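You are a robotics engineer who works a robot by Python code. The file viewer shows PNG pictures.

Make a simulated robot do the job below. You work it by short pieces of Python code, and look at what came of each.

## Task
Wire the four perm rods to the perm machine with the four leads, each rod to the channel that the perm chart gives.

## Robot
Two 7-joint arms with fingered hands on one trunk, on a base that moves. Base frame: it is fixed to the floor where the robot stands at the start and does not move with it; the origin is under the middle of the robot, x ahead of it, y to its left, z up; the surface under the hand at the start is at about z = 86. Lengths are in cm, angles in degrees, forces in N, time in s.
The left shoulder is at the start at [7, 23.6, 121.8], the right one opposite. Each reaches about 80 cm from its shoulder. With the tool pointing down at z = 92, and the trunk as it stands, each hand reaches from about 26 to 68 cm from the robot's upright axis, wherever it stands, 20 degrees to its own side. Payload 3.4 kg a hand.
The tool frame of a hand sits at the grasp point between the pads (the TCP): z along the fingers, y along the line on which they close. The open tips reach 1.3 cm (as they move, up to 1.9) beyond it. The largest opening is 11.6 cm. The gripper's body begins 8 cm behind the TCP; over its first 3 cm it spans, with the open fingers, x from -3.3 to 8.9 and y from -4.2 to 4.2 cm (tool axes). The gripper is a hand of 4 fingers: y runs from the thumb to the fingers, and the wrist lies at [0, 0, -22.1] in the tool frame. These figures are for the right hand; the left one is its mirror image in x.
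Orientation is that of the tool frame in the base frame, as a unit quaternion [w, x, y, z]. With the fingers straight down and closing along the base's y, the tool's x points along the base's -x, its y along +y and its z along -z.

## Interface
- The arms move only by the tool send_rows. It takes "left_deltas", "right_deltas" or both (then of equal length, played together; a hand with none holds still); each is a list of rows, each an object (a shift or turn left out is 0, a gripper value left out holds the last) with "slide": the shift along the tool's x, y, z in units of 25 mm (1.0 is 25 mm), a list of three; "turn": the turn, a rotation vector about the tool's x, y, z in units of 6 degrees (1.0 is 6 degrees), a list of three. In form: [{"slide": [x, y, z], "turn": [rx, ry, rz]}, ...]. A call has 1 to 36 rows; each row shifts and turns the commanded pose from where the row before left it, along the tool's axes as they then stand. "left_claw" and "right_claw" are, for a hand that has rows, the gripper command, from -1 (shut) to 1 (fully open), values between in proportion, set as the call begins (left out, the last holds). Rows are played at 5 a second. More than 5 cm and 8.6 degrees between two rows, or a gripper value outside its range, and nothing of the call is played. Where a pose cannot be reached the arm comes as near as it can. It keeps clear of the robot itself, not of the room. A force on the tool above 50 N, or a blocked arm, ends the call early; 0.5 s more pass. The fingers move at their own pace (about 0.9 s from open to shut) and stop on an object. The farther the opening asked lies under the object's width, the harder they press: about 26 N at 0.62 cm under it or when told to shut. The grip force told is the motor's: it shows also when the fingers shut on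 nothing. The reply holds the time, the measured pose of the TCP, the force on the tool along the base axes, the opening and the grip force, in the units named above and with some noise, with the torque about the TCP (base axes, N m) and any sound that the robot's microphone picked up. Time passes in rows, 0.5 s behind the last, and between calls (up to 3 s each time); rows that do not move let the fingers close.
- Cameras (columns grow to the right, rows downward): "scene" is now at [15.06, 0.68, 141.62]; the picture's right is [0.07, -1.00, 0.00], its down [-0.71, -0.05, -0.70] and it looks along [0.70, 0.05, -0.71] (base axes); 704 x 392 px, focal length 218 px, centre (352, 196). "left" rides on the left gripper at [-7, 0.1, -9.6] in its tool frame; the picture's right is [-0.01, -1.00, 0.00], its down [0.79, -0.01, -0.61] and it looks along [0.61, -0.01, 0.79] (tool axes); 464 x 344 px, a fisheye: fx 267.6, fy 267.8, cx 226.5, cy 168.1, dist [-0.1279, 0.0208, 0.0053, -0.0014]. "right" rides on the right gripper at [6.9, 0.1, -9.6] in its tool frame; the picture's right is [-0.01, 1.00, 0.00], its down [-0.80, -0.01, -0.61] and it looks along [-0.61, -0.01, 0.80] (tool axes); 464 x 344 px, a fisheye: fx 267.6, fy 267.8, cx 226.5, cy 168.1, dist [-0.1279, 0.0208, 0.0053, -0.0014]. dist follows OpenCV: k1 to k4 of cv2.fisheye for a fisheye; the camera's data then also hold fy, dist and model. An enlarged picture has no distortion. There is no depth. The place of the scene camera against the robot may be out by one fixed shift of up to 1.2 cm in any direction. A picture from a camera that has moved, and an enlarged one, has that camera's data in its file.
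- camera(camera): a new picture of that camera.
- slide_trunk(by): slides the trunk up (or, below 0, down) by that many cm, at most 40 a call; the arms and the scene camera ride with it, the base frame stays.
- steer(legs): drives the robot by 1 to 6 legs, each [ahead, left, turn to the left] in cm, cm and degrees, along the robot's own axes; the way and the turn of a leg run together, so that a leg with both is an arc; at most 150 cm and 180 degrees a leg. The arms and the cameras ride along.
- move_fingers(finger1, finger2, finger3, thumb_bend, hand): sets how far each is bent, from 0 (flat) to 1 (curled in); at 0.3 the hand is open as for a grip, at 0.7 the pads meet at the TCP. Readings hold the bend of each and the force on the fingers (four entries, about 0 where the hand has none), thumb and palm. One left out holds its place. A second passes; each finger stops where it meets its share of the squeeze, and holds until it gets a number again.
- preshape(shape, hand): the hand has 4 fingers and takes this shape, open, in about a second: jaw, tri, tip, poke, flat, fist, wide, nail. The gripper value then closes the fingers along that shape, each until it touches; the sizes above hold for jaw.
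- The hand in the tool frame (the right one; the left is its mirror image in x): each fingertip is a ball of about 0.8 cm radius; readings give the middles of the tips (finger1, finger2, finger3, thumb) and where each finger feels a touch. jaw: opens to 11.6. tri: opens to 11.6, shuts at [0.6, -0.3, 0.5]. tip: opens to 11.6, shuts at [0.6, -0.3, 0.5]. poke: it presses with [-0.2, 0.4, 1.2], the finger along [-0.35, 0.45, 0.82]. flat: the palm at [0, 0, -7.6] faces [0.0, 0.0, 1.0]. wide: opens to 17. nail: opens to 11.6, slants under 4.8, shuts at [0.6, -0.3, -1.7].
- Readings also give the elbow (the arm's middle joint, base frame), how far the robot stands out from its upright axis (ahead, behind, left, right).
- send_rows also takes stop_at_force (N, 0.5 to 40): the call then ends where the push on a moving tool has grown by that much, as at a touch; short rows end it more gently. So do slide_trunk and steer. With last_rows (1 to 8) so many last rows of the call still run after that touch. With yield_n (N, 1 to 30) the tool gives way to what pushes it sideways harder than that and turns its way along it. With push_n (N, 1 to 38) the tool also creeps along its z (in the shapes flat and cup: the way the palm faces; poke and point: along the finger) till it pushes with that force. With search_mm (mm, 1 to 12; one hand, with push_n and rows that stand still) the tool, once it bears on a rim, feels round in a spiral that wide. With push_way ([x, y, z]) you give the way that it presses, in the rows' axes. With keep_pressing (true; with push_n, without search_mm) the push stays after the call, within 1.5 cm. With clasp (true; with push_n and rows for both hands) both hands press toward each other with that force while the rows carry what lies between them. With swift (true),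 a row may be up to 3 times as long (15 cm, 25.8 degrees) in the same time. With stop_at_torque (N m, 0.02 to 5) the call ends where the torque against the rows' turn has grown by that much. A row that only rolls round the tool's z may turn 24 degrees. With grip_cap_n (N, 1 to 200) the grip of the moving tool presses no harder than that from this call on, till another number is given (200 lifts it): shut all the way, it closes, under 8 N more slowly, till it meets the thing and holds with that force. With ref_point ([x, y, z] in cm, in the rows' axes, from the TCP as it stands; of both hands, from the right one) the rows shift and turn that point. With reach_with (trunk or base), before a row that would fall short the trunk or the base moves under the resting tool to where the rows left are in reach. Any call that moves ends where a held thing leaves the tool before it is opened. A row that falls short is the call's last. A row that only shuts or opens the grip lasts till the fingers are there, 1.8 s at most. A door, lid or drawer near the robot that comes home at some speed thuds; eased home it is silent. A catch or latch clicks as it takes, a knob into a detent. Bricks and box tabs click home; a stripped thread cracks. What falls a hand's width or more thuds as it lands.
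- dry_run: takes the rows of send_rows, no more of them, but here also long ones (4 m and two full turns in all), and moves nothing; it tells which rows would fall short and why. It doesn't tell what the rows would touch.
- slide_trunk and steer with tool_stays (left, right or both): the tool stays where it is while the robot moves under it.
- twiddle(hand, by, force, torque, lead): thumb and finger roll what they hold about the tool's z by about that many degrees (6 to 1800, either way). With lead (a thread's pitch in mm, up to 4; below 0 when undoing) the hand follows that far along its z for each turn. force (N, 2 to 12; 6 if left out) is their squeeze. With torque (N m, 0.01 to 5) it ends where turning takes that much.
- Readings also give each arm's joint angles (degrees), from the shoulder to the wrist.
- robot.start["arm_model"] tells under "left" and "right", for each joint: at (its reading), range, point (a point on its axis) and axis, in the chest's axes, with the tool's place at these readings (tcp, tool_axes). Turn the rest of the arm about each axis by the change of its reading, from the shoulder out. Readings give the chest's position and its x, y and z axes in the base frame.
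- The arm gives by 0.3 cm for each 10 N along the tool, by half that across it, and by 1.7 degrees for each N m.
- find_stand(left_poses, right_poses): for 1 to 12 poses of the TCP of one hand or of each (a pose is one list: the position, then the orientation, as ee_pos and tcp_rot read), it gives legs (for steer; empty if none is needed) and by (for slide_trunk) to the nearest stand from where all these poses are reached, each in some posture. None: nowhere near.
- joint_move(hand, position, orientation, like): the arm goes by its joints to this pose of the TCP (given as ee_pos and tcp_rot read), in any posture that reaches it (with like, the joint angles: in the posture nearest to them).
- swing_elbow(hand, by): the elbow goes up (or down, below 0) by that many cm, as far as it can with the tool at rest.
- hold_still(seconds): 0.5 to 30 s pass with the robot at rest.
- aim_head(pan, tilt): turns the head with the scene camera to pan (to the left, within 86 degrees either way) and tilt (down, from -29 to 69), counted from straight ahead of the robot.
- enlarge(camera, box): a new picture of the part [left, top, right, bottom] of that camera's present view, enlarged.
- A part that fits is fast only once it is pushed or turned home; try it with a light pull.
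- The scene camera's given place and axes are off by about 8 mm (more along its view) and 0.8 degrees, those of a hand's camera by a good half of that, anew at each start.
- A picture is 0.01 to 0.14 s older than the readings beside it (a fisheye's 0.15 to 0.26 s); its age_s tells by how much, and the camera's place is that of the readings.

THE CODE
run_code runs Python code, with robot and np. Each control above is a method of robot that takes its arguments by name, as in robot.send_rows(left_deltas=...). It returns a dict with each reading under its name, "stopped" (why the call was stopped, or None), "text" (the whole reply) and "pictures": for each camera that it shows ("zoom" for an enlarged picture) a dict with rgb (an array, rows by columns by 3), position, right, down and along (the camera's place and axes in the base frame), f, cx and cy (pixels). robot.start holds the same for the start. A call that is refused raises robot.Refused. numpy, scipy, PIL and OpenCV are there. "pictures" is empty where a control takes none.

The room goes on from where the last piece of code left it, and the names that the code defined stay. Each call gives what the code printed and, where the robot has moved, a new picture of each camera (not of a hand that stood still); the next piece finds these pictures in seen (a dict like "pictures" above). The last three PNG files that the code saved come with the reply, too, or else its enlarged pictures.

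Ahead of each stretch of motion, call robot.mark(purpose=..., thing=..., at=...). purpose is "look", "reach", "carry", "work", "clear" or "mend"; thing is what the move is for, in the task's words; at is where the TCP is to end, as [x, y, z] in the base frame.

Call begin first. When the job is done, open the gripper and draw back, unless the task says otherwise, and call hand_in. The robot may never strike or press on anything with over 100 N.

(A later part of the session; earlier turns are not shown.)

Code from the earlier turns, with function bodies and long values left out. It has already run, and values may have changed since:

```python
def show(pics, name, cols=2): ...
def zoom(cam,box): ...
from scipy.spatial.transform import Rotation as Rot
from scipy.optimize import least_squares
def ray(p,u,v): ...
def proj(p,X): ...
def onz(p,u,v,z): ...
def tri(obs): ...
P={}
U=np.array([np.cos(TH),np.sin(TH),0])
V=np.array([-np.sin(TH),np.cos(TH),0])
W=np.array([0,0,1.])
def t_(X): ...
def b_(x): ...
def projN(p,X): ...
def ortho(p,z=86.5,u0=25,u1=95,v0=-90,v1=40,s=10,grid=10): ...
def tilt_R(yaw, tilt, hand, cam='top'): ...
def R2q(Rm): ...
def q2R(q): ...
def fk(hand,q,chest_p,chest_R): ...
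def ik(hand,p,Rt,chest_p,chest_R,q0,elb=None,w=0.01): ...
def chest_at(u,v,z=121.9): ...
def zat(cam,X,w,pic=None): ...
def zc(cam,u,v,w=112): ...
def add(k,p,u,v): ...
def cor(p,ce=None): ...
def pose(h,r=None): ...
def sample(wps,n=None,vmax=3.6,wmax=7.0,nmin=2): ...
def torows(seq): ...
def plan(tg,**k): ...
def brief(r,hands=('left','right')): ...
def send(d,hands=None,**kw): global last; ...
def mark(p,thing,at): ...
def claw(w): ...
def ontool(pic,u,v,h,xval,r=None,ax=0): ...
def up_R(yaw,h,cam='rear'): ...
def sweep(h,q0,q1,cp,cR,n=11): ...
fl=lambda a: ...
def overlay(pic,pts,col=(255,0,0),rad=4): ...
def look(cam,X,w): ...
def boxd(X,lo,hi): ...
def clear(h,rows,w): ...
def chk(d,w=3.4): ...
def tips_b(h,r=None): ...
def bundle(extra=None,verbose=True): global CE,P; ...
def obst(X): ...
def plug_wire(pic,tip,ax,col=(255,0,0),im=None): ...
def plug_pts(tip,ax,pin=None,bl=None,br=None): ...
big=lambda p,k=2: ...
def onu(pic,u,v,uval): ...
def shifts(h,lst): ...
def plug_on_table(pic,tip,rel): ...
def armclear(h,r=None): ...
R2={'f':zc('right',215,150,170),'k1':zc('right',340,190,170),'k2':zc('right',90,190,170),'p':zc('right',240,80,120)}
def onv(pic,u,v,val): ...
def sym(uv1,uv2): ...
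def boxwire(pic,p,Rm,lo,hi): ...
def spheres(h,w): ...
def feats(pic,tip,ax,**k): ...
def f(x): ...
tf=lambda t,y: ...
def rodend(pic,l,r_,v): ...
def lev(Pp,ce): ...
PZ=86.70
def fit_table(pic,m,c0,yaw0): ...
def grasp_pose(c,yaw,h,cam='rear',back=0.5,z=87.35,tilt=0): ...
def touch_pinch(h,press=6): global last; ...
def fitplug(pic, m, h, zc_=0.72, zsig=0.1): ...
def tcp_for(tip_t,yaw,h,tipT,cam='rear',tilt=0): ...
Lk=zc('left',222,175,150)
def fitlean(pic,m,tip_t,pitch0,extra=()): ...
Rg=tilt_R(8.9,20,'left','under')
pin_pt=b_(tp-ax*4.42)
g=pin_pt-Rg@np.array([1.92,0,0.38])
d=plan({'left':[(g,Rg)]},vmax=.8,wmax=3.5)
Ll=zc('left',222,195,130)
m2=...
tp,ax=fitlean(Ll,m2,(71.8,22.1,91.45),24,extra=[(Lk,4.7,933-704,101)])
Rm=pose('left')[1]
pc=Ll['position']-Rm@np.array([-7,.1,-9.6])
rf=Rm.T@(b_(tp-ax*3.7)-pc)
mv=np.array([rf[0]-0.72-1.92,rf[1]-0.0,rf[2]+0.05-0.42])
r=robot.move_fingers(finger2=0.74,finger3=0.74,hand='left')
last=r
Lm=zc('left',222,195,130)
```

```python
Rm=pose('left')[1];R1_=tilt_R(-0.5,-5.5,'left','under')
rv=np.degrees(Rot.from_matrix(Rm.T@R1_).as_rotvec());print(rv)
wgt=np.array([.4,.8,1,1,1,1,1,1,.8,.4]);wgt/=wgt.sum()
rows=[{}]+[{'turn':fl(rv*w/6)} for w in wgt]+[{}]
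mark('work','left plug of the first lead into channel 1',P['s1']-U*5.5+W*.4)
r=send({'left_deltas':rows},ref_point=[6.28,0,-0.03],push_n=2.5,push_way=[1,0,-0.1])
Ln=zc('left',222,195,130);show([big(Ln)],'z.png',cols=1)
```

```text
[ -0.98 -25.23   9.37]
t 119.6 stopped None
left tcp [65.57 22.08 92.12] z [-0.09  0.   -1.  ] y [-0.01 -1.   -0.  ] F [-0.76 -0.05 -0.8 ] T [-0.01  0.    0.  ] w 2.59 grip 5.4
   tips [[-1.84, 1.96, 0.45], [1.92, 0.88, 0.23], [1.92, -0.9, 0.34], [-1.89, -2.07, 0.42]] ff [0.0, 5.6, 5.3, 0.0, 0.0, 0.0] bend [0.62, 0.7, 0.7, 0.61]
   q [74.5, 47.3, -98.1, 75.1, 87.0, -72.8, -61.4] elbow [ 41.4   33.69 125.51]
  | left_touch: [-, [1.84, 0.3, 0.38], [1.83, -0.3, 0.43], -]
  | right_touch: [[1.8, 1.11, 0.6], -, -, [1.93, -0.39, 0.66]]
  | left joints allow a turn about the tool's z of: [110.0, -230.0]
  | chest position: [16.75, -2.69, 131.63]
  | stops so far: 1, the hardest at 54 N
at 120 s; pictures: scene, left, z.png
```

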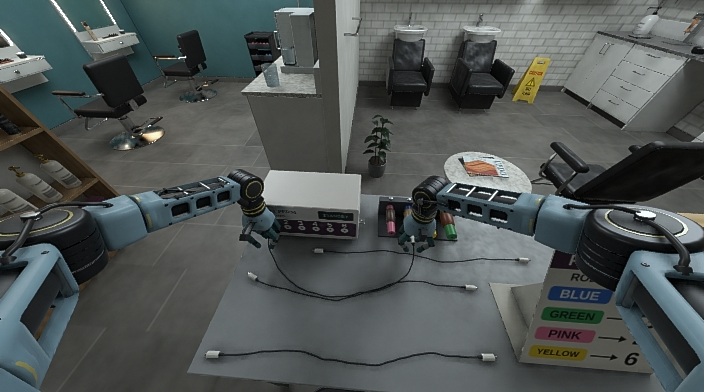

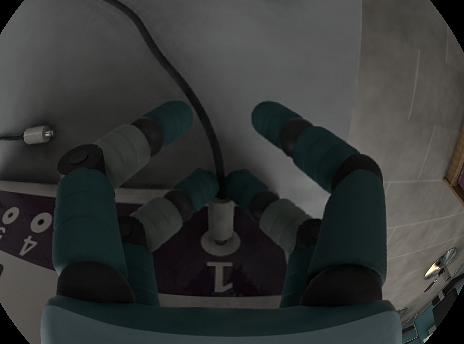

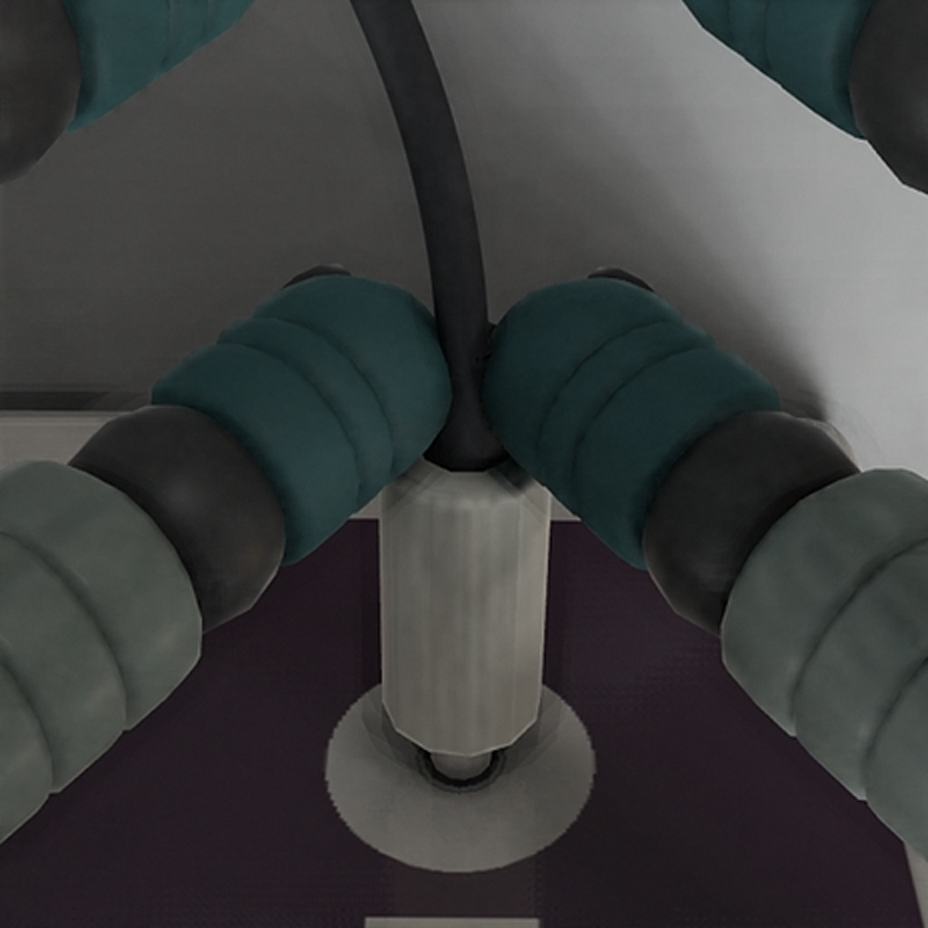

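```python
r=send({'left_deltas':shifts('left',[(.15,0,0)]*11)},stop_at_force=14)
Lo=zc('left',222,195,130);show([big(Lo)],'z.png',cols=1)
```

```text
t 122.6 stopped stopped in row 11 (left hand): the force on the tool changed by as much as was asked; the commanded pose now lies on the row's line, as far along as the tool got
left tcp [66.52 22.04 92.1 ] z [-0.1   0.   -0.99] y [-0.01 -1.   -0.  ] F [-6.63  1.04  0.6 ] T [-0.01  0.04  0.05] w 2.59 grip 8.1
   tips [[-1.84, 1.96, 0.45], [1.92, 0.88, 0.23], [1.92, -0.9, 0.34], [-1.89, -2.07, 0.42]] ff [0.0, 7.0, 8.2, 0.1, 0.1, 0.1] bend [0.62, 0.7, 0.7, 0.61]
   q [74.1, 44.3, -97.3, 70.1, 87.8, -73.9, -63.6] elbow [ 42.42  32.61 125.23]
  | left_touch: [-, [2.0, 0.43, 0.44], [2.12, -0.36, 0.38], -]
  | right_touch: [[1.92, 1.06, 0.65], -, -, [1.88, -0.32, 0.58]]
  | left joints allow a turn about the tool's z of: [100.0, -230.0]
  | chest position: [16.56, -2.67, 131.7]
  | heard: snap
  | stops so far: 1, the hardest at 54 N
  | stopped in row 11 (left hand): the force on the tool changed by as much as was asked; the commanded pose now lies on the row's line, as far along as the tool got
at 123 s; pictures: scene, left, z.png
```

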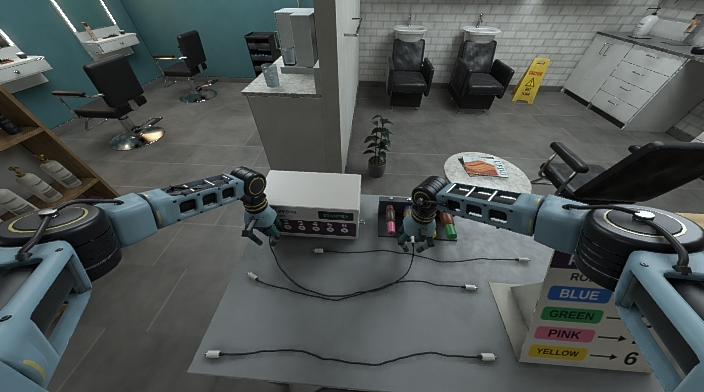

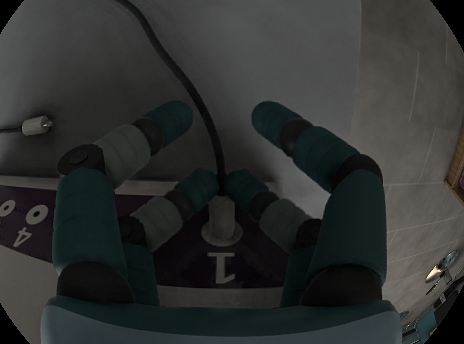

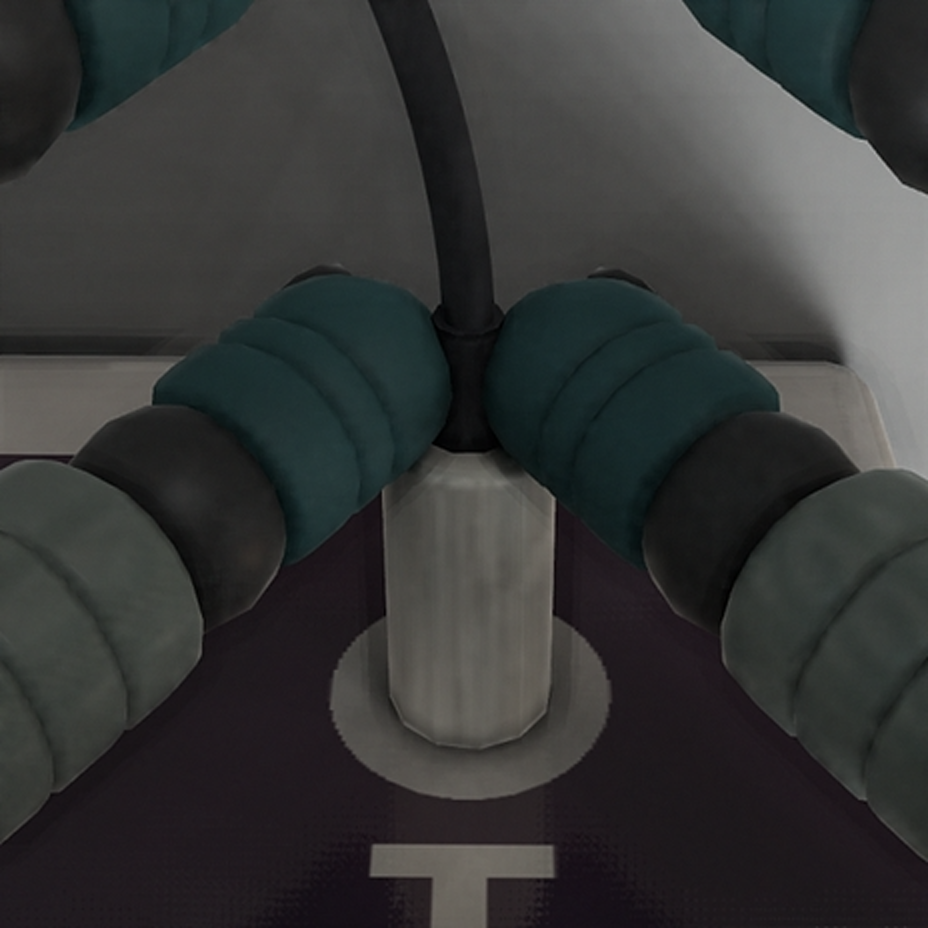

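```python
p,Rm=pose('left');R0_=up_R(0,'left')
hv=b_((66.3,6.2,90.5))
mark('clear','plug in channel 1',p+W*3)
wps=[(p+b_((-.5,0,2.6)),Rm),(b_((65.8,15,94.5)),R0_),(hv,R0_)]
d=plan({'left':wps},vmax=2.6);chk(d,2.2);d['left_deltas']=shifts('left',[(-.15,0,0)])+d['left_deltas']+[{}]
mark('reach','left plug of the second lead',hv)
r=send(d,left_claw=claw(2.0))
Lp=look('left',b_((66.3,6.2,86.7)),130);Zs=look('scene',P['s1']-U*2,60)
show([Lp,Zs],'z.png')
```

```text
left 10 rows; clearance {'machine': (0.9, 'body', 0), 'table': (3.2, 'tip', 9)}
every row is in reach
t 125.2 stopped None
left tcp [66.35  6.25 90.59] z [ 0.01  0.   -1.  ] y [-0. -1. -0.] F [0.76 0.37 0.  ] T [ 0.03 -0.03  0.02] w 2.09 grip 0.0
   tips [[-1.92, 1.77, 0.41], [1.83, 1.78, 0.45], [1.86, -1.8, 0.4], [-1.98, -1.81, 0.47]] ff [0.1, 0.0, 0.1, 0.1, 0.0, 0.0] bend [0.63, 0.63, 0.63, 0.63]
   q [71.7, 29.0, -97.6, 75.9, 77.2, -70.2, -39.8] elbow [ 45.59  25.96 123.37]
  | right_touch: [[1.8, 1.12, 0.68], -, -, [1.95, -0.15, 0.57]]
  | left joints allow a turn about the tool's z of: [130.0, -210.0]
  | chest position: [16.78, -2.67, 131.84]
  | stops so far: 1, the hardest at 54 N
at 125 s; pictures: scene, left, z.png
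```

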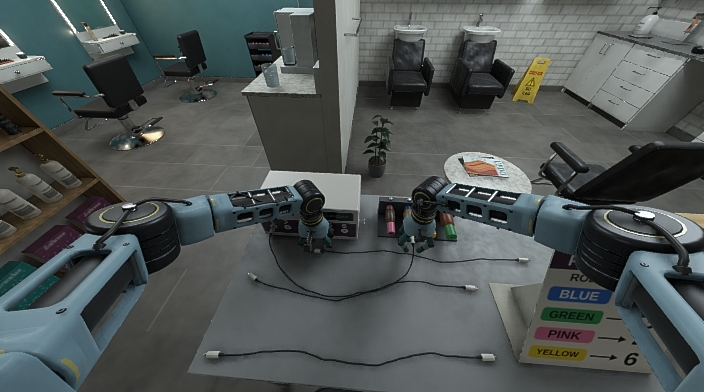

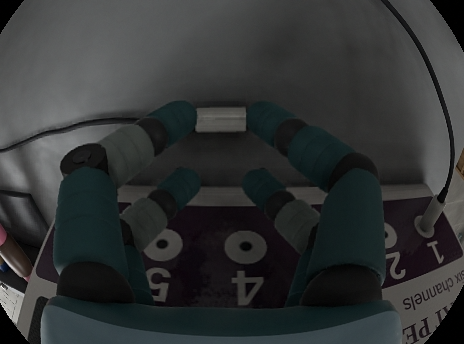

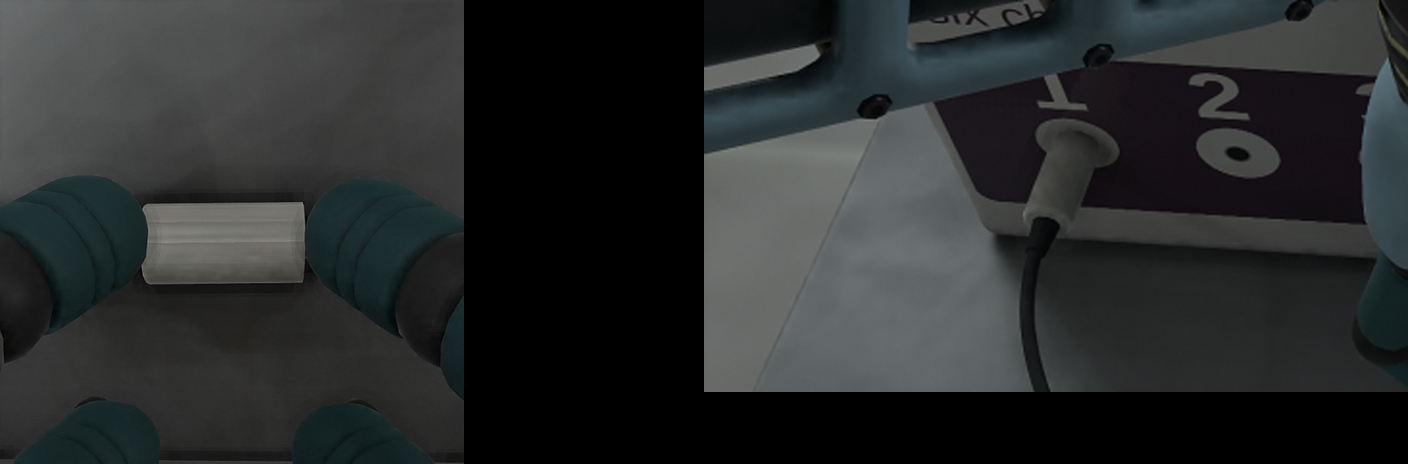

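```python
add('s4',dict(seen['left'],cam='left'),245.5,246.5)
print('A_l',t_(onz(cor(Lp),224,243,PZ)))
R2['ab']=look('right',pose('right')[0]+U*2.2,150);R2['ac']=zc('right',215,130,150)
show([R2['aa'],R2['ac']],'z.png');brief(last,['right'])
```

```text
A_l [66.16  6.06 86.7 ]
t 125.2 stopped None
right tcp [ 67.52 -23.56  92.32] z [-0.01 -0.   -1.  ] y [-0. -1.  0.] F [-1.54  1.06 -0.1 ] T [-0.03 -0.01  0.02] w 0.9 grip 5.4
   tips [[1.91, 1.68, 0.36], [-1.94, 1.79, 0.38], [-1.8, -1.96, 0.6], [1.79, -0.76, 0.41]] ff [5.8, 0.0, 0.1, 0.0, 6.2, 0.0] bend [0.65, 0.63, 0.62, 0.7]
   q [80.2, 27.7, -107.1, 73.5, -92.4, 67.3, -42.4] elbow [ 46.3  -42.14 126.59]
  | right_touch: [[1.8, 1.12, 0.68], -, -, [1.95, -0.15, 0.57]]
  | left joints allow a turn about the tool's z of: [130.0, -210.0]
  | chest position: [16.78, -2.67, 131.84]
  | stops so far: 1, the hardest at 54 N
at 125 s; pictures: z.png
```

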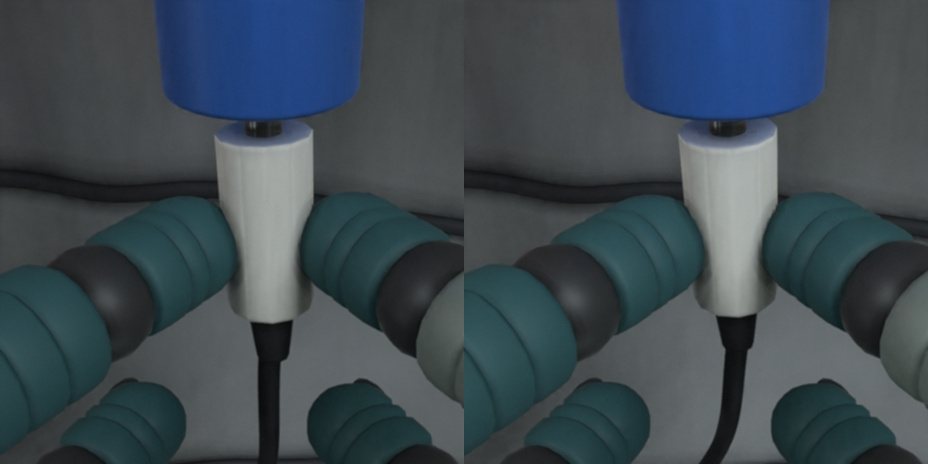

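```python
Rm=pose('right')[1];R1_=tilt_R(-12,18,'right','top')
rv=np.degrees(Rot.from_matrix(Rm.T@R1_).as_rotvec());print(rv)
wgt=np.array([.4,.8,1,1,1,1,.8,.4]);wgt/=wgt.sum()
mark('mend','right plug of the first lead at the blue rod',pose('right')[0]+b_((.4,.9,-1.3)))
r=send({'right_deltas':[{'turn':fl(rv*w/6)} for w in wgt]},ref_point=[4.25,.45,.7],push_n=1.5,push_way=[1,0,0])
R2['ad']=zc('right',215,130,150)
if r['stopped'] is None:
    r=robot.move_fingers(finger1=0.59,thumb_bend=0.62,hand='right');last=r;brief(r,['right'])
R2['ae']=zc('right',215,130,150);Zs=look('scene',P['blue']-U*3-W*1.5,50);show([R2['ad'],R2['ae'],Zs],'z.png')
```

```text
[-1.67 18.41 11.85]
t 127.2 stopped None
right tcp [ 67.71 -22.87  91.22] z [ 0.3  -0.07 -0.95] y [-0.21 -0.98  0.  ] F [-6.46 -0.61  3.2 ] T [-0.07 -0.04 -0.06] w 0.9 grip 7.3
   tips [[1.84, 1.69, 0.54], [-1.94, 1.79, 0.38], [-1.8, -1.96, 0.6], [1.82, -0.65, 0.45]] ff [8.6, 0.0, 0.0, 0.0, 6.8, 0.0] bend [0.64, 0.63, 0.62, 0.71]
   q [80.8, 30.8, -113.1, 89.2, -119.1, 58.9, -5.9] elbow [ 45.83 -43.72 126.73]
  | right_touch: [[1.87, 1.2, 0.7], -, -, [1.94, -0.07, 0.6]]
  | right joints allow a turn about the tool's z of: [210.0, -170.0]
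  | chest position: [16.55, -2.85, 131.91]
  | stops so far: 1, the hardest at 54 N
t 128.3 stopped None
right tcp [ 68.07 -22.8   91.07] z [ 0.3  -0.07 -0.95] y [-0.21 -0.98  0.  ] F [-0.22  0.29 -0.3 ] T [ 0.02 -0.01  0.04] w 2.95 grip 0.1
   tips [[1.86, 2.48, 0.36], [-1.94, 1.79, 0.38], [-1.8, -1.96, 0.6], [1.8, -2.05, 0.48]] ff [0.0, 0.0, 0.0, 0.1, 0.0, 0.0] bend [0.59, 0.63, 0.62, 0.62]
   q [80.6, 30.6, -113.0, 88.8, -119.0, 58.8, -6.1] elbow [ 45.64 -43.46 126.93]
  | left_mean force: [0.42, 0.12, 0.0]
  | right_mean force: [-1.27, -0.91, 0.93]
  | chest position: [16.81, -2.69, 131.87]
  | stops so far: 1, the hardest at 54 N
at 128 s; pictures: scene, right, z.png
```

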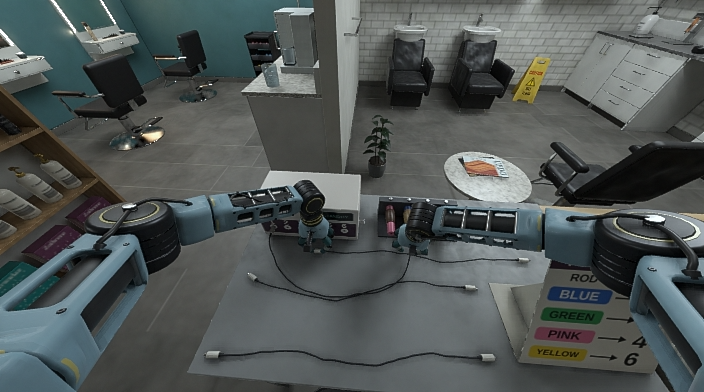

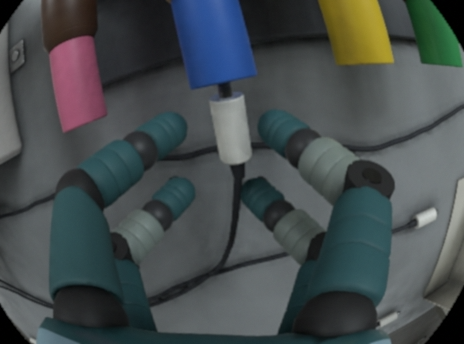

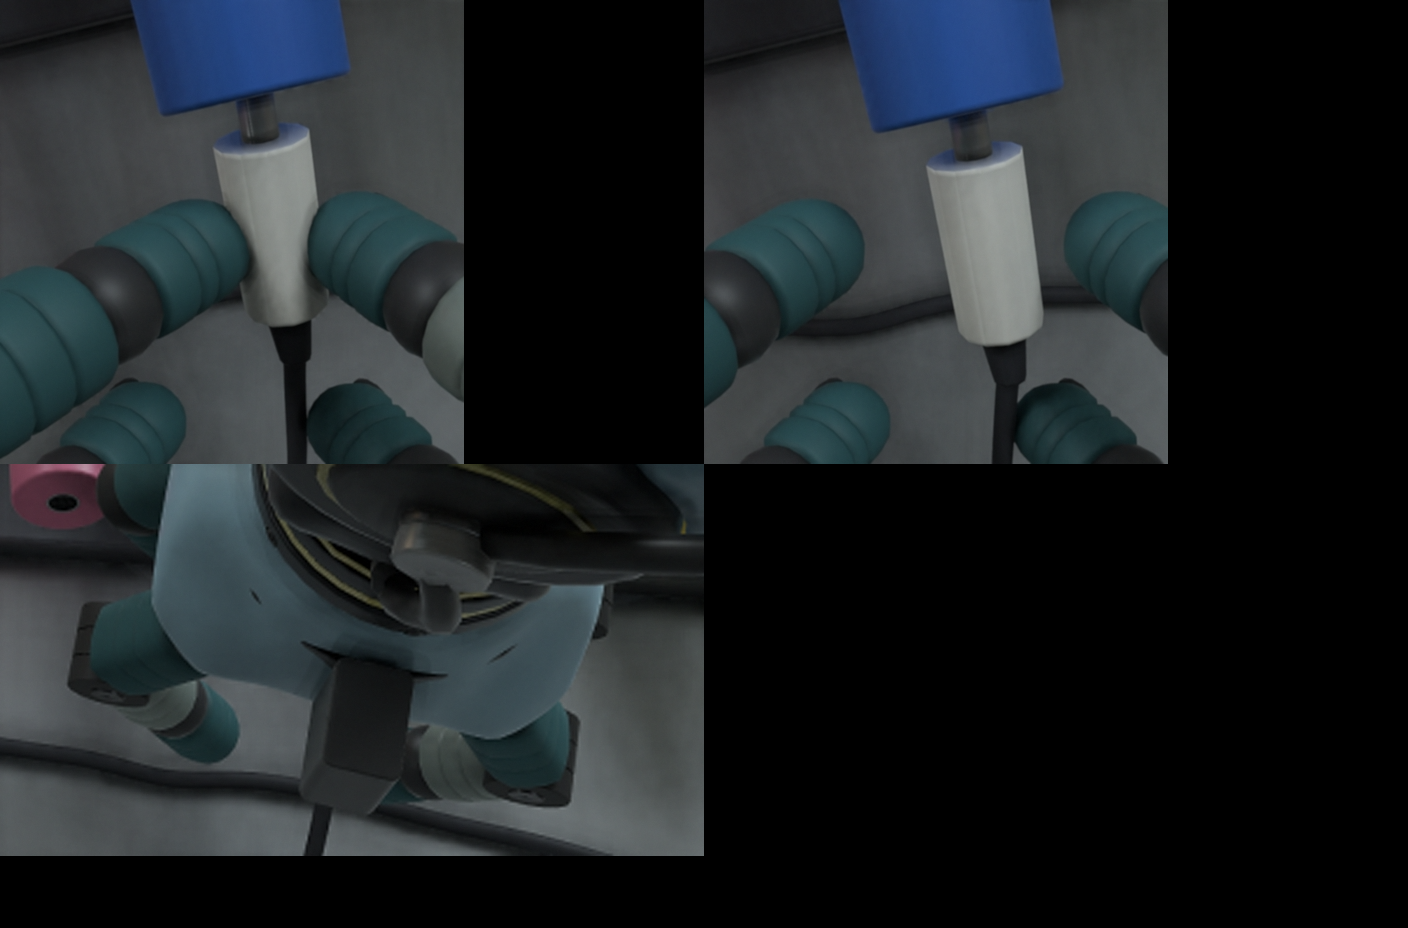

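```python
pic=R2['ae']
e=rodend(pic,872-704,1064-704,111) if False else None
a=t_(onz(cor(pic),873-704,130,91.47));b=t_(onz(cor(pic),1064-704,88,91.47));face=(a+b)/2;print('rod end',face,np.linalg.norm(a-b))
mae=dict(pin_u=967-704,front_l=927-704,front_r=1023-704,front_w=177,back_l=958-704,back_r=1043-704,back_v=345,rel_v=386,rel_u=1010-704)
tp,ax=fitlean(pic,mae,(face[0]+.15,face[1],91.47),20)
Rm=pose('right')[1];pc=pic['position']-Rm@np.array([6.9,.1,-9.6])
rf=Rm.T@(b_(tp-ax*3.7)-pc);print('rear face in tool',rf,'axis in tool',Rm.T@b_(ax))
show([plug_wire(pic,b_(tp),b_(ax),im=overlay(pic,tips_b('right')))],'z.png',cols=1)
```

```text
rod end [ 71.64 -23.85  91.47] 2.6553113512759556
pitch 13.4 yaw -3.8 tip [ 71.84 -23.86  91.36] res [-0.5 -0.   0.5 -0.6  0.5  0.3  2.1 -1.4 -0.8  0.4 -0.1 -0.9]
rear face in tool [0.32 0.92 0.5 ] axis in tool [ 0.99 -0.14  0.08]
at 128 s; pictures: z.png
```

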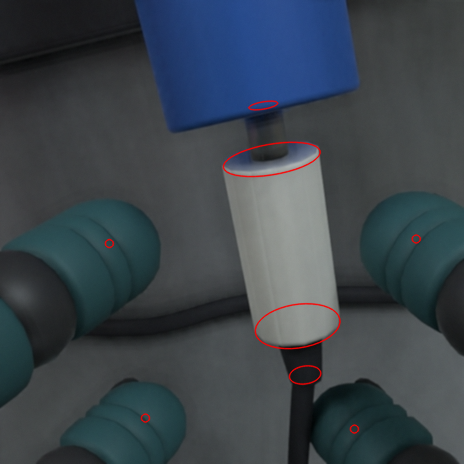

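```python
Rg=tilt_R(-3.8,12,'right','top');pin_pt=b_(tp-ax*4.42);g=pin_pt-Rg@np.array([1.88,0.15,0.35])
d=plan({'right':[(g,Rg)]},vmax=.8,wmax=3);chk(d,2.9);d['right_deltas']+=[{}]
r=send(d)
R2['af']=zc('right',215,100,150);show([big(overlay(R2['af'],list(tips_b('right'))+[pin_pt]))],'z.png',cols=1)
```

```text
right 6 rows; clearance {'machine': (9.8, 'knuckle', 0), 'rods': (0.5, 'tip', 0), 'table': (2.6, 'tip', 4)}
every row is in reach
t 133.0 stopped None
right tcp [ 65.34 -23.16  90.21] z [ 0.21 -0.01 -0.98] y [-0.07 -1.   -0.  ] F [-0.51 -0.25  0.2 ] T [ 0.03 -0.03  0.04] w 2.9 grip 0.1
   tips [[1.86, 2.44, 0.39], [-1.94, 1.79, 0.38], [-1.8, -1.96, 0.6], [1.8, -2.05, 0.48]] ff [0.0, 0.1, 0.0, 0.0, 0.1, 0.0] bend [0.59, 0.63, 0.62, 0.62]
   q [80.4, 33.6, -113.2, 90.7, -112.5, 57.2, -18.5] elbow [ 45.01 -44.59 126.72]
  | right joints allow a turn about the tool's z of: [200.0, -160.0]
  | chest position: [16.8, -2.7, 131.87]
  | stops so far: 1, the hardest at 54 N
at 133 s; pictures: scene, right, z.png
```

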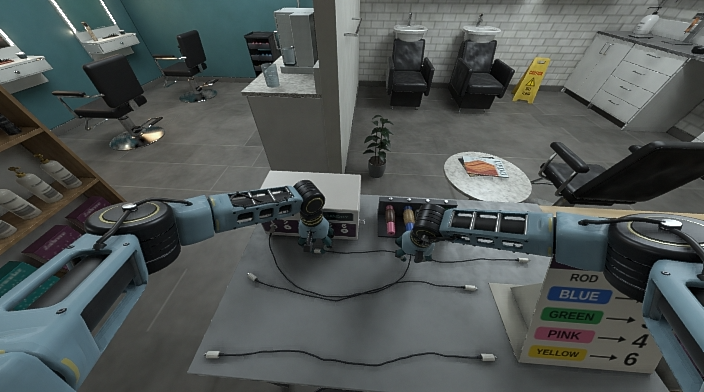

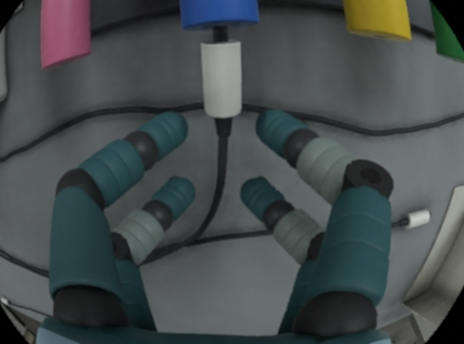

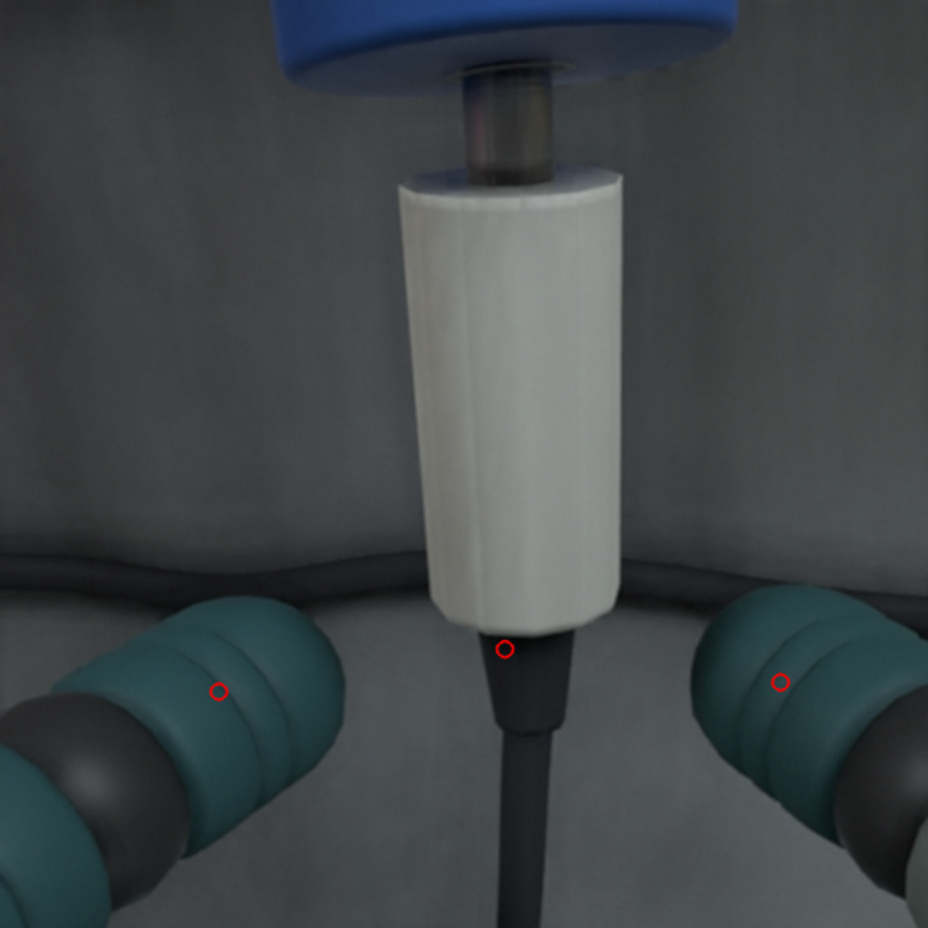

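```python
pic=R2['af'];face=t_(onz(cor(pic),510/2,67/2,91.47));print(face)
maf=dict(pin_u=508/2,front_l=398/2,front_r=623/2,front_v=168/2,front_w=198/2,back_l=429/2,back_r=621/2,back_v=637/2,rel_v=737/2,rel_u=530/2)
tp,ax=fitlean(pic,maf,(face[0]+.12,face[1],91.47),15)
Rm=pose('right')[1];pc=pic['position']-Rm@np.array([6.9,.1,-9.6])
rf=Rm.T@(b_(tp-ax*3.7)-pc);axt=Rm.T@b_(ax);print('rear face in tool',rf,'axis in tool',axt,'pinch wanted',rf-axt*.72)
o,dd=ray(cor(pic),(345+691)/4,(686+676)/4);o=Rm.T@(o-pc);dd=Rm.T@dd;print('tips mid seen',o+dd*(0.44-o[2])/dd[2])
```

```text
[ 71.28 -24.    91.47]
pitch 10.0 yaw -3.5 tip [ 71.6  -24.    91.22] res [-0.4  0.4  0.1 -1.2  0.1  0.7 -0.7  1.4  0.1 -0.2  1.7 -0.  -2.1]
rear face in tool [2.74 0.39 0.06] axis in tool [ 1.   -0.01  0.03] pinch wanted [2.02 0.4  0.03]
tips mid seen [1.86 0.32 0.44]
at 133 s; pictures: none, as the robot has not moved
```

```python
r=robot.send_rows(right_deltas=[{'slide':[0.15/2.5,0.26/2.5,-0.22/2.5]}]);last=r
r=robot.move_fingers(finger1=0.73,thumb_bend=0.73,hand='right');last=r;brief(r,['right'])
R2['ag']=zc('right',215,100,150);show([big(R2['ag'])],'z.png',cols=1)
```

```text
t 134.9 stopped None
right tcp [ 65.53 -23.59  90.4 ] z [ 0.21 -0.01 -0.98] y [-0.07 -1.   -0.  ] F [0.13 0.06 0.6 ] T [0.03 0.02 0.01] w 0.0 grip 0.2
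   tips [[1.96, 0.42, 0.23], [-1.94, 1.79, 0.38], [-1.8, -1.96, 0.6], [1.81, -0.62, 0.45]] ff [0.1, 0.0, 0.0, 0.1, 0.1, 0.0] bend [0.72, 0.63, 0.62, 0.72]
   q [80.7, 34.3, -113.1, 91.1, -112.3, 57.3, -18.8] elbow [ 45.09 -45.16 126.9 ]
  | left_mean force: [-0.07, -0.04, 0.1]
  | right_mean force: [0.04, -0.05, -0.29]
  | chest position: [16.8, -2.69, 131.87]
  | stops so far: 1, the hardest at 54 N
at 135 s; pictures: scene, right, z.png
```

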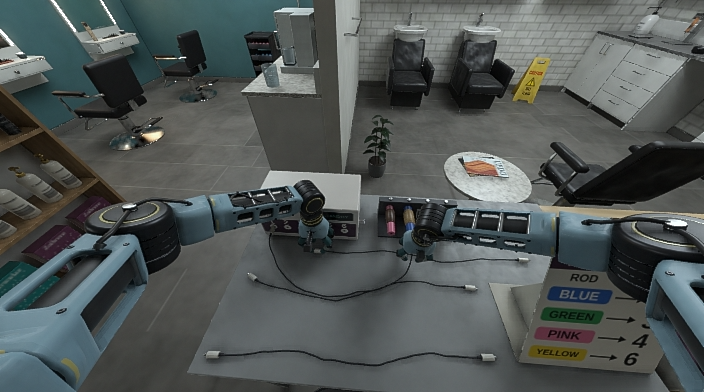

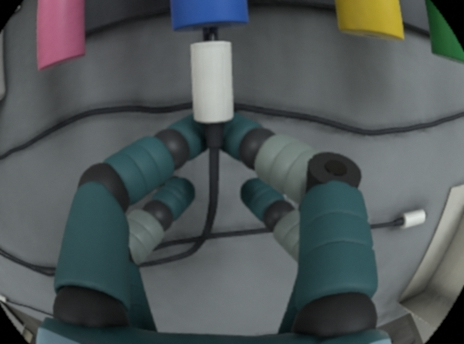

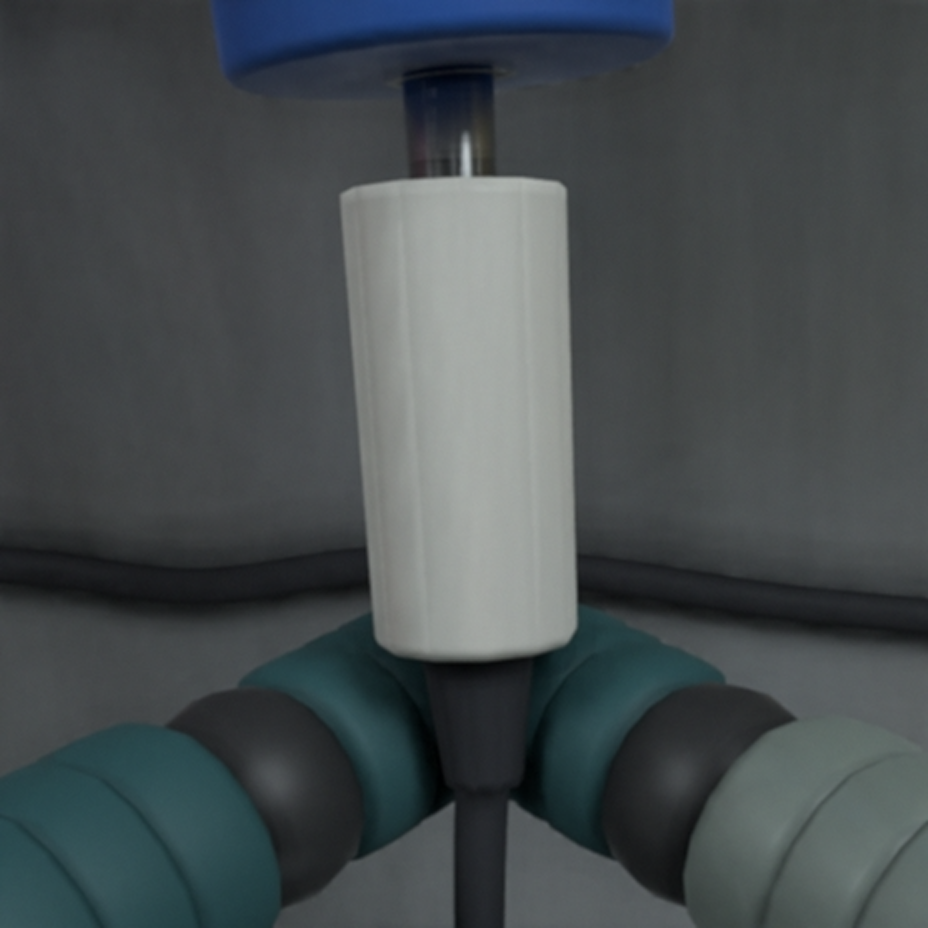

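```python
def fitrel(pic,m,rim,h,D=2.7,p0=5):
    Rm=pose(h)[1];off=np.array([6.9,.1,-9.6]) if h=='right' else np.array([-7,.1,-9.6]);pc=pic['position']-Rm@off;q=cor(pic)
    t=np.linspace(0,2*np.pi,240)[:,None];ring=np.cos(t)*V+np.sin(t)*W
    def mk(x):
        ax=b_((np.cos(x[3])*np.cos(x[4]),np.cos(x[3])*np.sin(x[4]),np.sin(x[3])));return b_(x[:3]),ax,b_(x[:3])+ax*x[5]
    def f(x):
        fc,ax,tp=mk(x);F=feats(pic,tp,ax);Q=projN(q,fc+ring*D/2);uv=proj(q,fc)
        return np.array([(F[k]-m[k]) for k in m]+[Q[:,0].min()-rim['l'],Q[:,0].max()-rim['r'],(uv[1]-rim['v'])/2,(x[5]-.17)/.05,(x[2]-91.47)/.15])
    o=least_squares(f,[71.5,-24,91.47,np.radians(p0),0,.15]);fc,ax,tp=mk(o.x)
    print('face',o.x[:3],'pitch %.1f yaw %.1f depth %.2f'%(np.degrees(o.x[3]),np.degrees(o.x[4]),o.x[5]),'res',o.fun.round(1));print('   sleeve in tool',Rm.T@(tp-ax*4.35-pc),'tip in tool',Rm.T@(tp-pc),'axis',Rm.T@ax)
    return Rm.T@(tp-pc),Rm.T@ax
mag=dict(pin_u=450/2,front_l=340/2,front_r=567/2,front_v=176/2,back_l=374/2,back_r=579/2,back_v=663/2,rel_v=798/2,rel_u=483/2)
for D in (2.6,2.7):
    fitrel(R2['af'],maf,dict(l=278/2,r=736/2,v=62/2),'right',D,10);fitrel(R2['ag'],mag,dict(l=216/2,r=674/2,v=68/2),'right',D,0)
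```

```text
face [ 71.36 -23.99  91.29] pitch 10.9 yaw -3.5 depth 0.24 res [-0.9 -0.2  0.7 -3.4  0.8  0.7 -0.8  3.3  0.6 -0.2  3.7 -3.2 -1.8  1.5 -1.2]
   sleeve in tool [ 2.11  0.4  -0.01] tip in tool [6.46 0.35 0.07] axis [ 1.   -0.01  0.02]
face [ 71.56 -23.77  91.59] pitch -1.9 yaw -3.1 depth 0.26 res [-1.8 -1.5  1.3 -1.  -0.1 -0.4  3.2 -1.4  0.3  3.6 -1.6 -1.5  1.8  0.8]
   sleeve in tool [ 2.24  0.1  -1.  ] tip in tool [6.46 0.03 0.04] axis [ 0.97 -0.02  0.24]
face [ 71.36 -23.98  91.15] pitch 9.8 yaw -3.4 depth 0.25 res [-0.9  0.6 -0.1 -1.5  0.1  1.1 -1.1  1.9  0.2 -0.2  1.2 -0.6 -1.   1.5 -2.1]
   sleeve in tool [2.09 0.4  0.04] tip in tool [6.43 0.35 0.21] axis [ 1.   -0.01  0.04]
face [ 71.57 -23.76  91.38] pitch -4.8 yaw -3.0 depth 0.22 res [-1.6 -0.3  0.2 -0.6  0.1 -0.6  1.5 -0.5  0.3  1.8  0.  -0.8  1.  -0.6]
   sleeve in tool [ 2.22  0.1  -1.01] tip in tool [6.39 0.02 0.24] axis [ 0.96 -0.02  0.29]
at 135 s; pictures: none, as the robot has not moved
```

```python
r=robot.move_fingers(finger1=0.64,thumb_bend=0.64,hand='right');last=r
r=send({'right_deltas':[{'slide':[-0.05/2.5,0,-0.42/2.5]},{}]})
R2['ah']=zc('right',215,100,150);show([big(R2['ah'])],'z.png',cols=1)
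```

```text
t 136.6 stopped None
right tcp [ 65.42 -23.39  90.67] z [ 0.21 -0.01 -0.98] y [-0.07 -1.   -0.  ] F [ 0.1  0.6 -1.1] T [ 0.02 -0.02 -0.03] w 1.75 grip 0.1
   tips [[1.92, 1.61, 0.4], [-1.94, 1.79, 0.38], [-1.8, -1.96, 0.6], [1.88, -1.62, 0.38]] ff [0.1, 0.0, 0.0, 0.1, 0.0, 0.1] bend [0.65, 0.63, 0.62, 0.64]
   q [81.1, 34.5, -113.0, 91.8, -112.3, 57.8, -18.6] elbow [ 44.9  -45.23 127.08]
  | right joints allow a turn about the tool's z of: [200.0, -160.0]
  | chest position: [16.79, -2.69, 131.87]
  | stops so far: 1, the hardest at 54 N
at 137 s; pictures: scene, right, z.png
```

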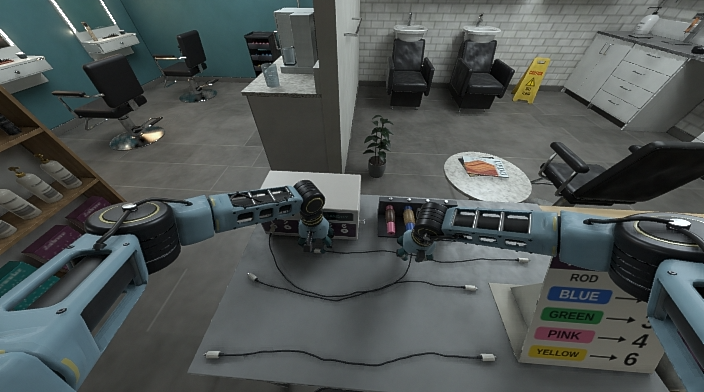

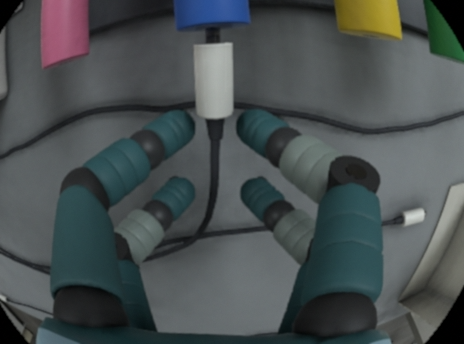

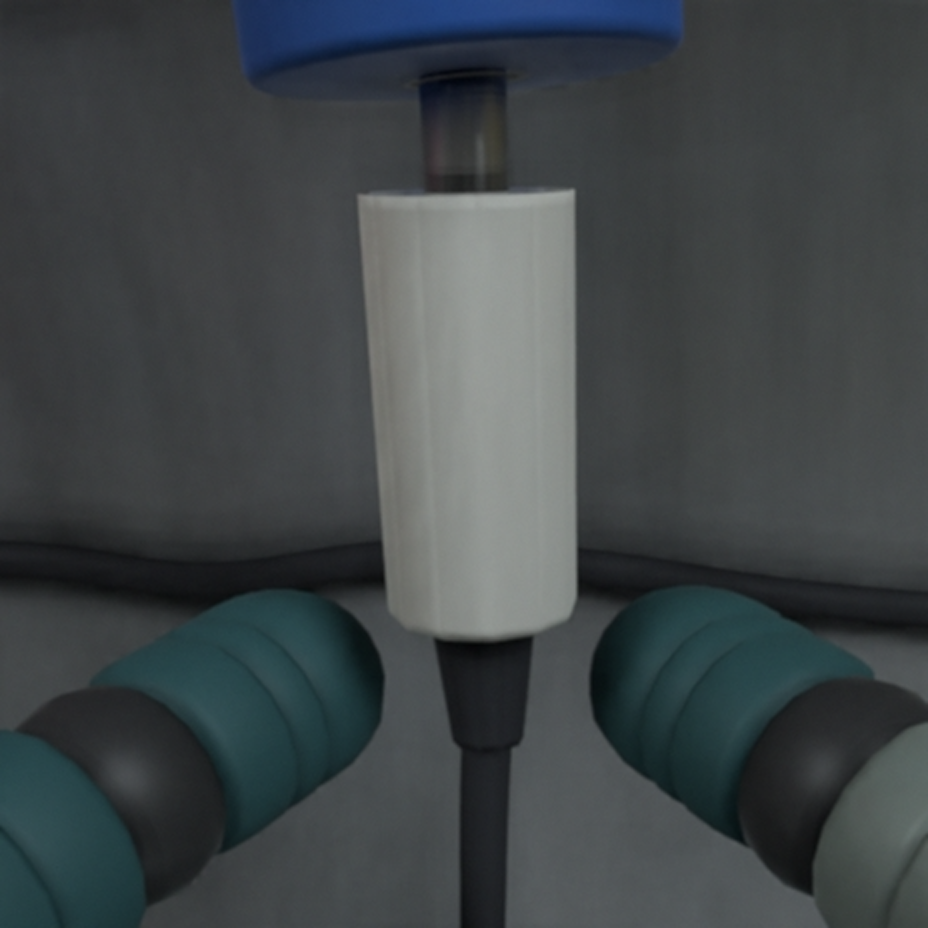

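```python
mah=dict(pin_u=464/2,front_l=357/2,front_r=576/2,front_v=186/2,front_w=197/2,back_l=386/2,back_r=578/2,back_v=643/2,rel_v=752/2,rel_u=488/2)
for D in (2.65,2.7): fitrel(R2['ah'],mah,dict(l=238/2,r=682/2,v=70/2),'right',D,4)
```

```text
face [ 71.49 -23.99  91.46] pitch 5.3 yaw -4.1 depth 0.22 res [-1.3 -0.4  0.2 -1.4 -0.   0.9 -0.7  2.   0.2 -0.2  2.8 -1.3 -1.2  1.1 -0.1]
   sleeve in tool [ 2.05  0.09 -0.1 ] tip in tool [6.37 0.09 0.41] axis [0.99 0.   0.12]
face [ 71.49 -23.99  91.4 ] pitch 4.8 yaw -4.0 depth 0.22 res [-1.3 -0.1 -0.1 -0.5 -0.2  1.1 -0.9  1.3 -0.1 -0.2  1.5  0.  -0.8  1.1 -0.5]
   sleeve in tool [ 2.04  0.09 -0.08] tip in tool [6.35 0.09 0.47] axis [ 0.99 -0.    0.13]
at 137 s; pictures: none, as the robot has not moved
```

```python
r=robot.send_rows(right_deltas=[{'slide':[0.04/2.5,0,-0.6/2.5]}]);last=r
r=robot.move_fingers(finger1=0.73,thumb_bend=0.73,hand='right');last=r;brief(r,['right'])
R2['ai']=zc('right',215,100,150);show([big(R2['ai'])],'z.png',cols=1)
```

```text
t 138.7 stopped None
right tcp [ 65.31 -23.51  91.41] z [ 0.21 -0.01 -0.98] y [-0.07 -1.   -0.  ] F [-0.35 -0.09  0.9 ] T [-0.01 -0.02  0.01] w 0.0 grip 0.0
   tips [[1.92, 0.51, 0.4], [-1.94, 1.79, 0.38], [-1.8, -1.96, 0.6], [1.92, -0.5, 0.32]] ff [0.0, 0.0, 0.0, 0.1, 0.0, 0.0] bend [0.72, 0.63, 0.62, 0.72]
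   q [81.8, 35.2, -112.8, 93.0, -112.0, 58.5, -18.5] elbow [ 44.83 -45.02 127.06]
  | left_mean force: [-0.19, 0.2, 0.24]
  | right_mean force: [-0.38, -0.16, 0.55]
  | chest position: [16.79, -2.7, 131.87]
  | stops so far: 1, the hardest at 54 N
at 139 s; pictures: scene, right, z.png
```

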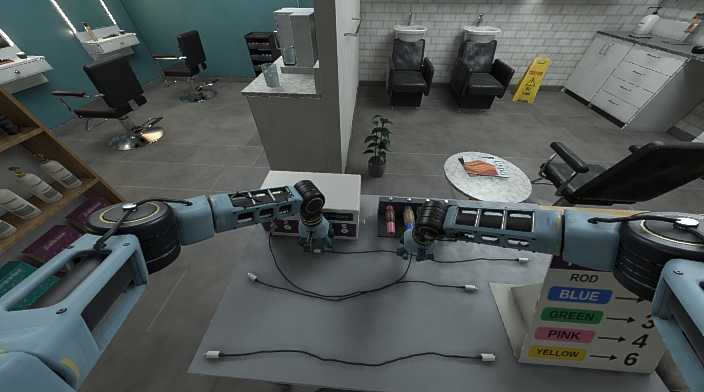

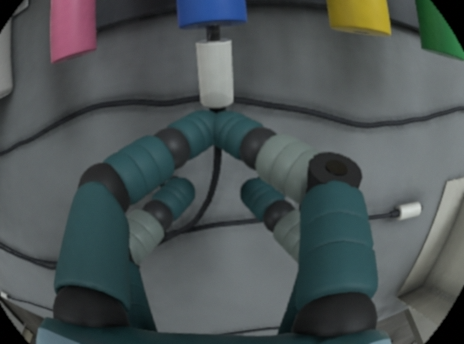

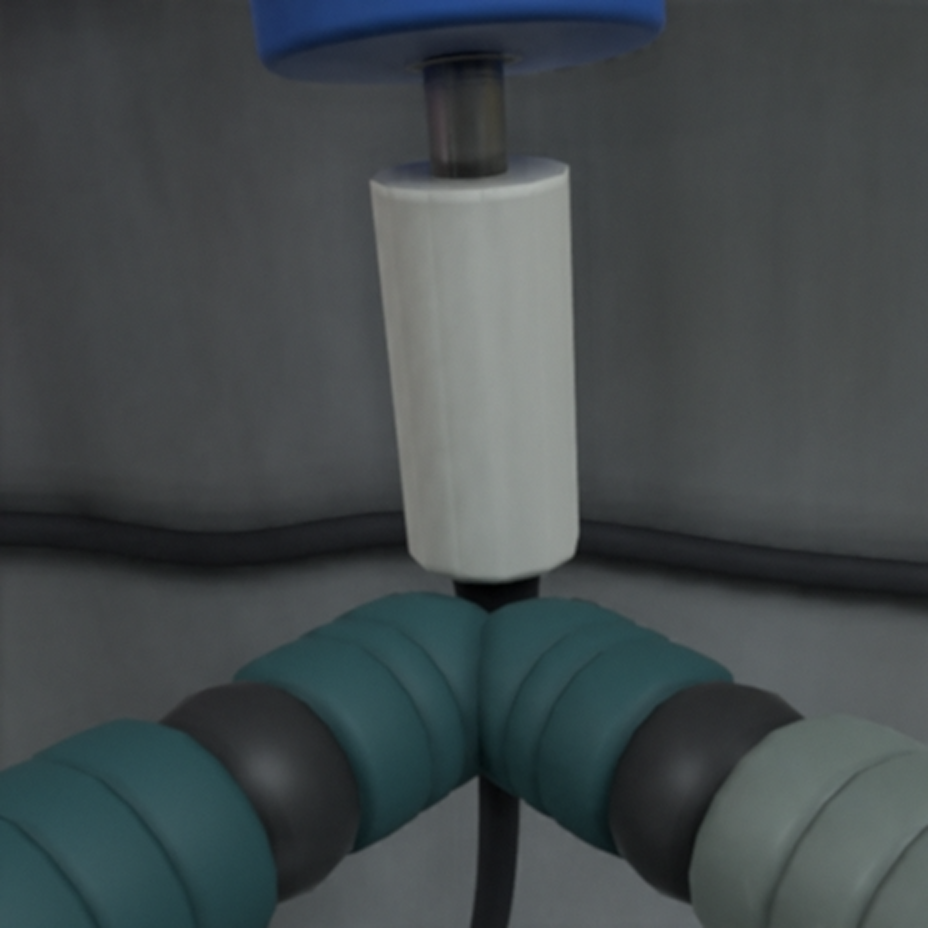

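```python
r=robot.move_fingers(finger1=0.655,thumb_bend=0.655,hand='right');last=r;brief(r,['right'])
R2['aj']=zc('right',215,100,150);show([big(R2['aj'])],'z.png',cols=1)
```

```text
t 139.6 stopped None
right tcp [ 65.31 -23.51  91.4 ] z [ 0.21 -0.01 -0.98] y [-0.07 -1.   -0.  ] F [ 0.15 -0.48 -0.2 ] T [-0.01  0.    0.03] w 1.56 grip 0.1
   tips [[1.93, 1.55, 0.5], [-1.94, 1.79, 0.38], [-1.8, -1.96, 0.6], [1.83, -1.47, 0.4]] ff [0.0, 0.0, 0.0, 0.0, 0.1, 0.1] bend [0.65, 0.63, 0.62, 0.65]
   q [81.8, 35.1, -112.8, 93.0, -111.9, 58.5, -18.5] elbow [ 44.83 -45.02 127.06]
  | left_mean force: [0.02, 0.3, -0.08]
  | right_mean force: [0.02, -0.04, -0.13]
  | chest position: [16.8, -2.69, 131.87]
  | stops so far: 1, the hardest at 54 N
at 140 s; pictures: scene, right, z.png
```

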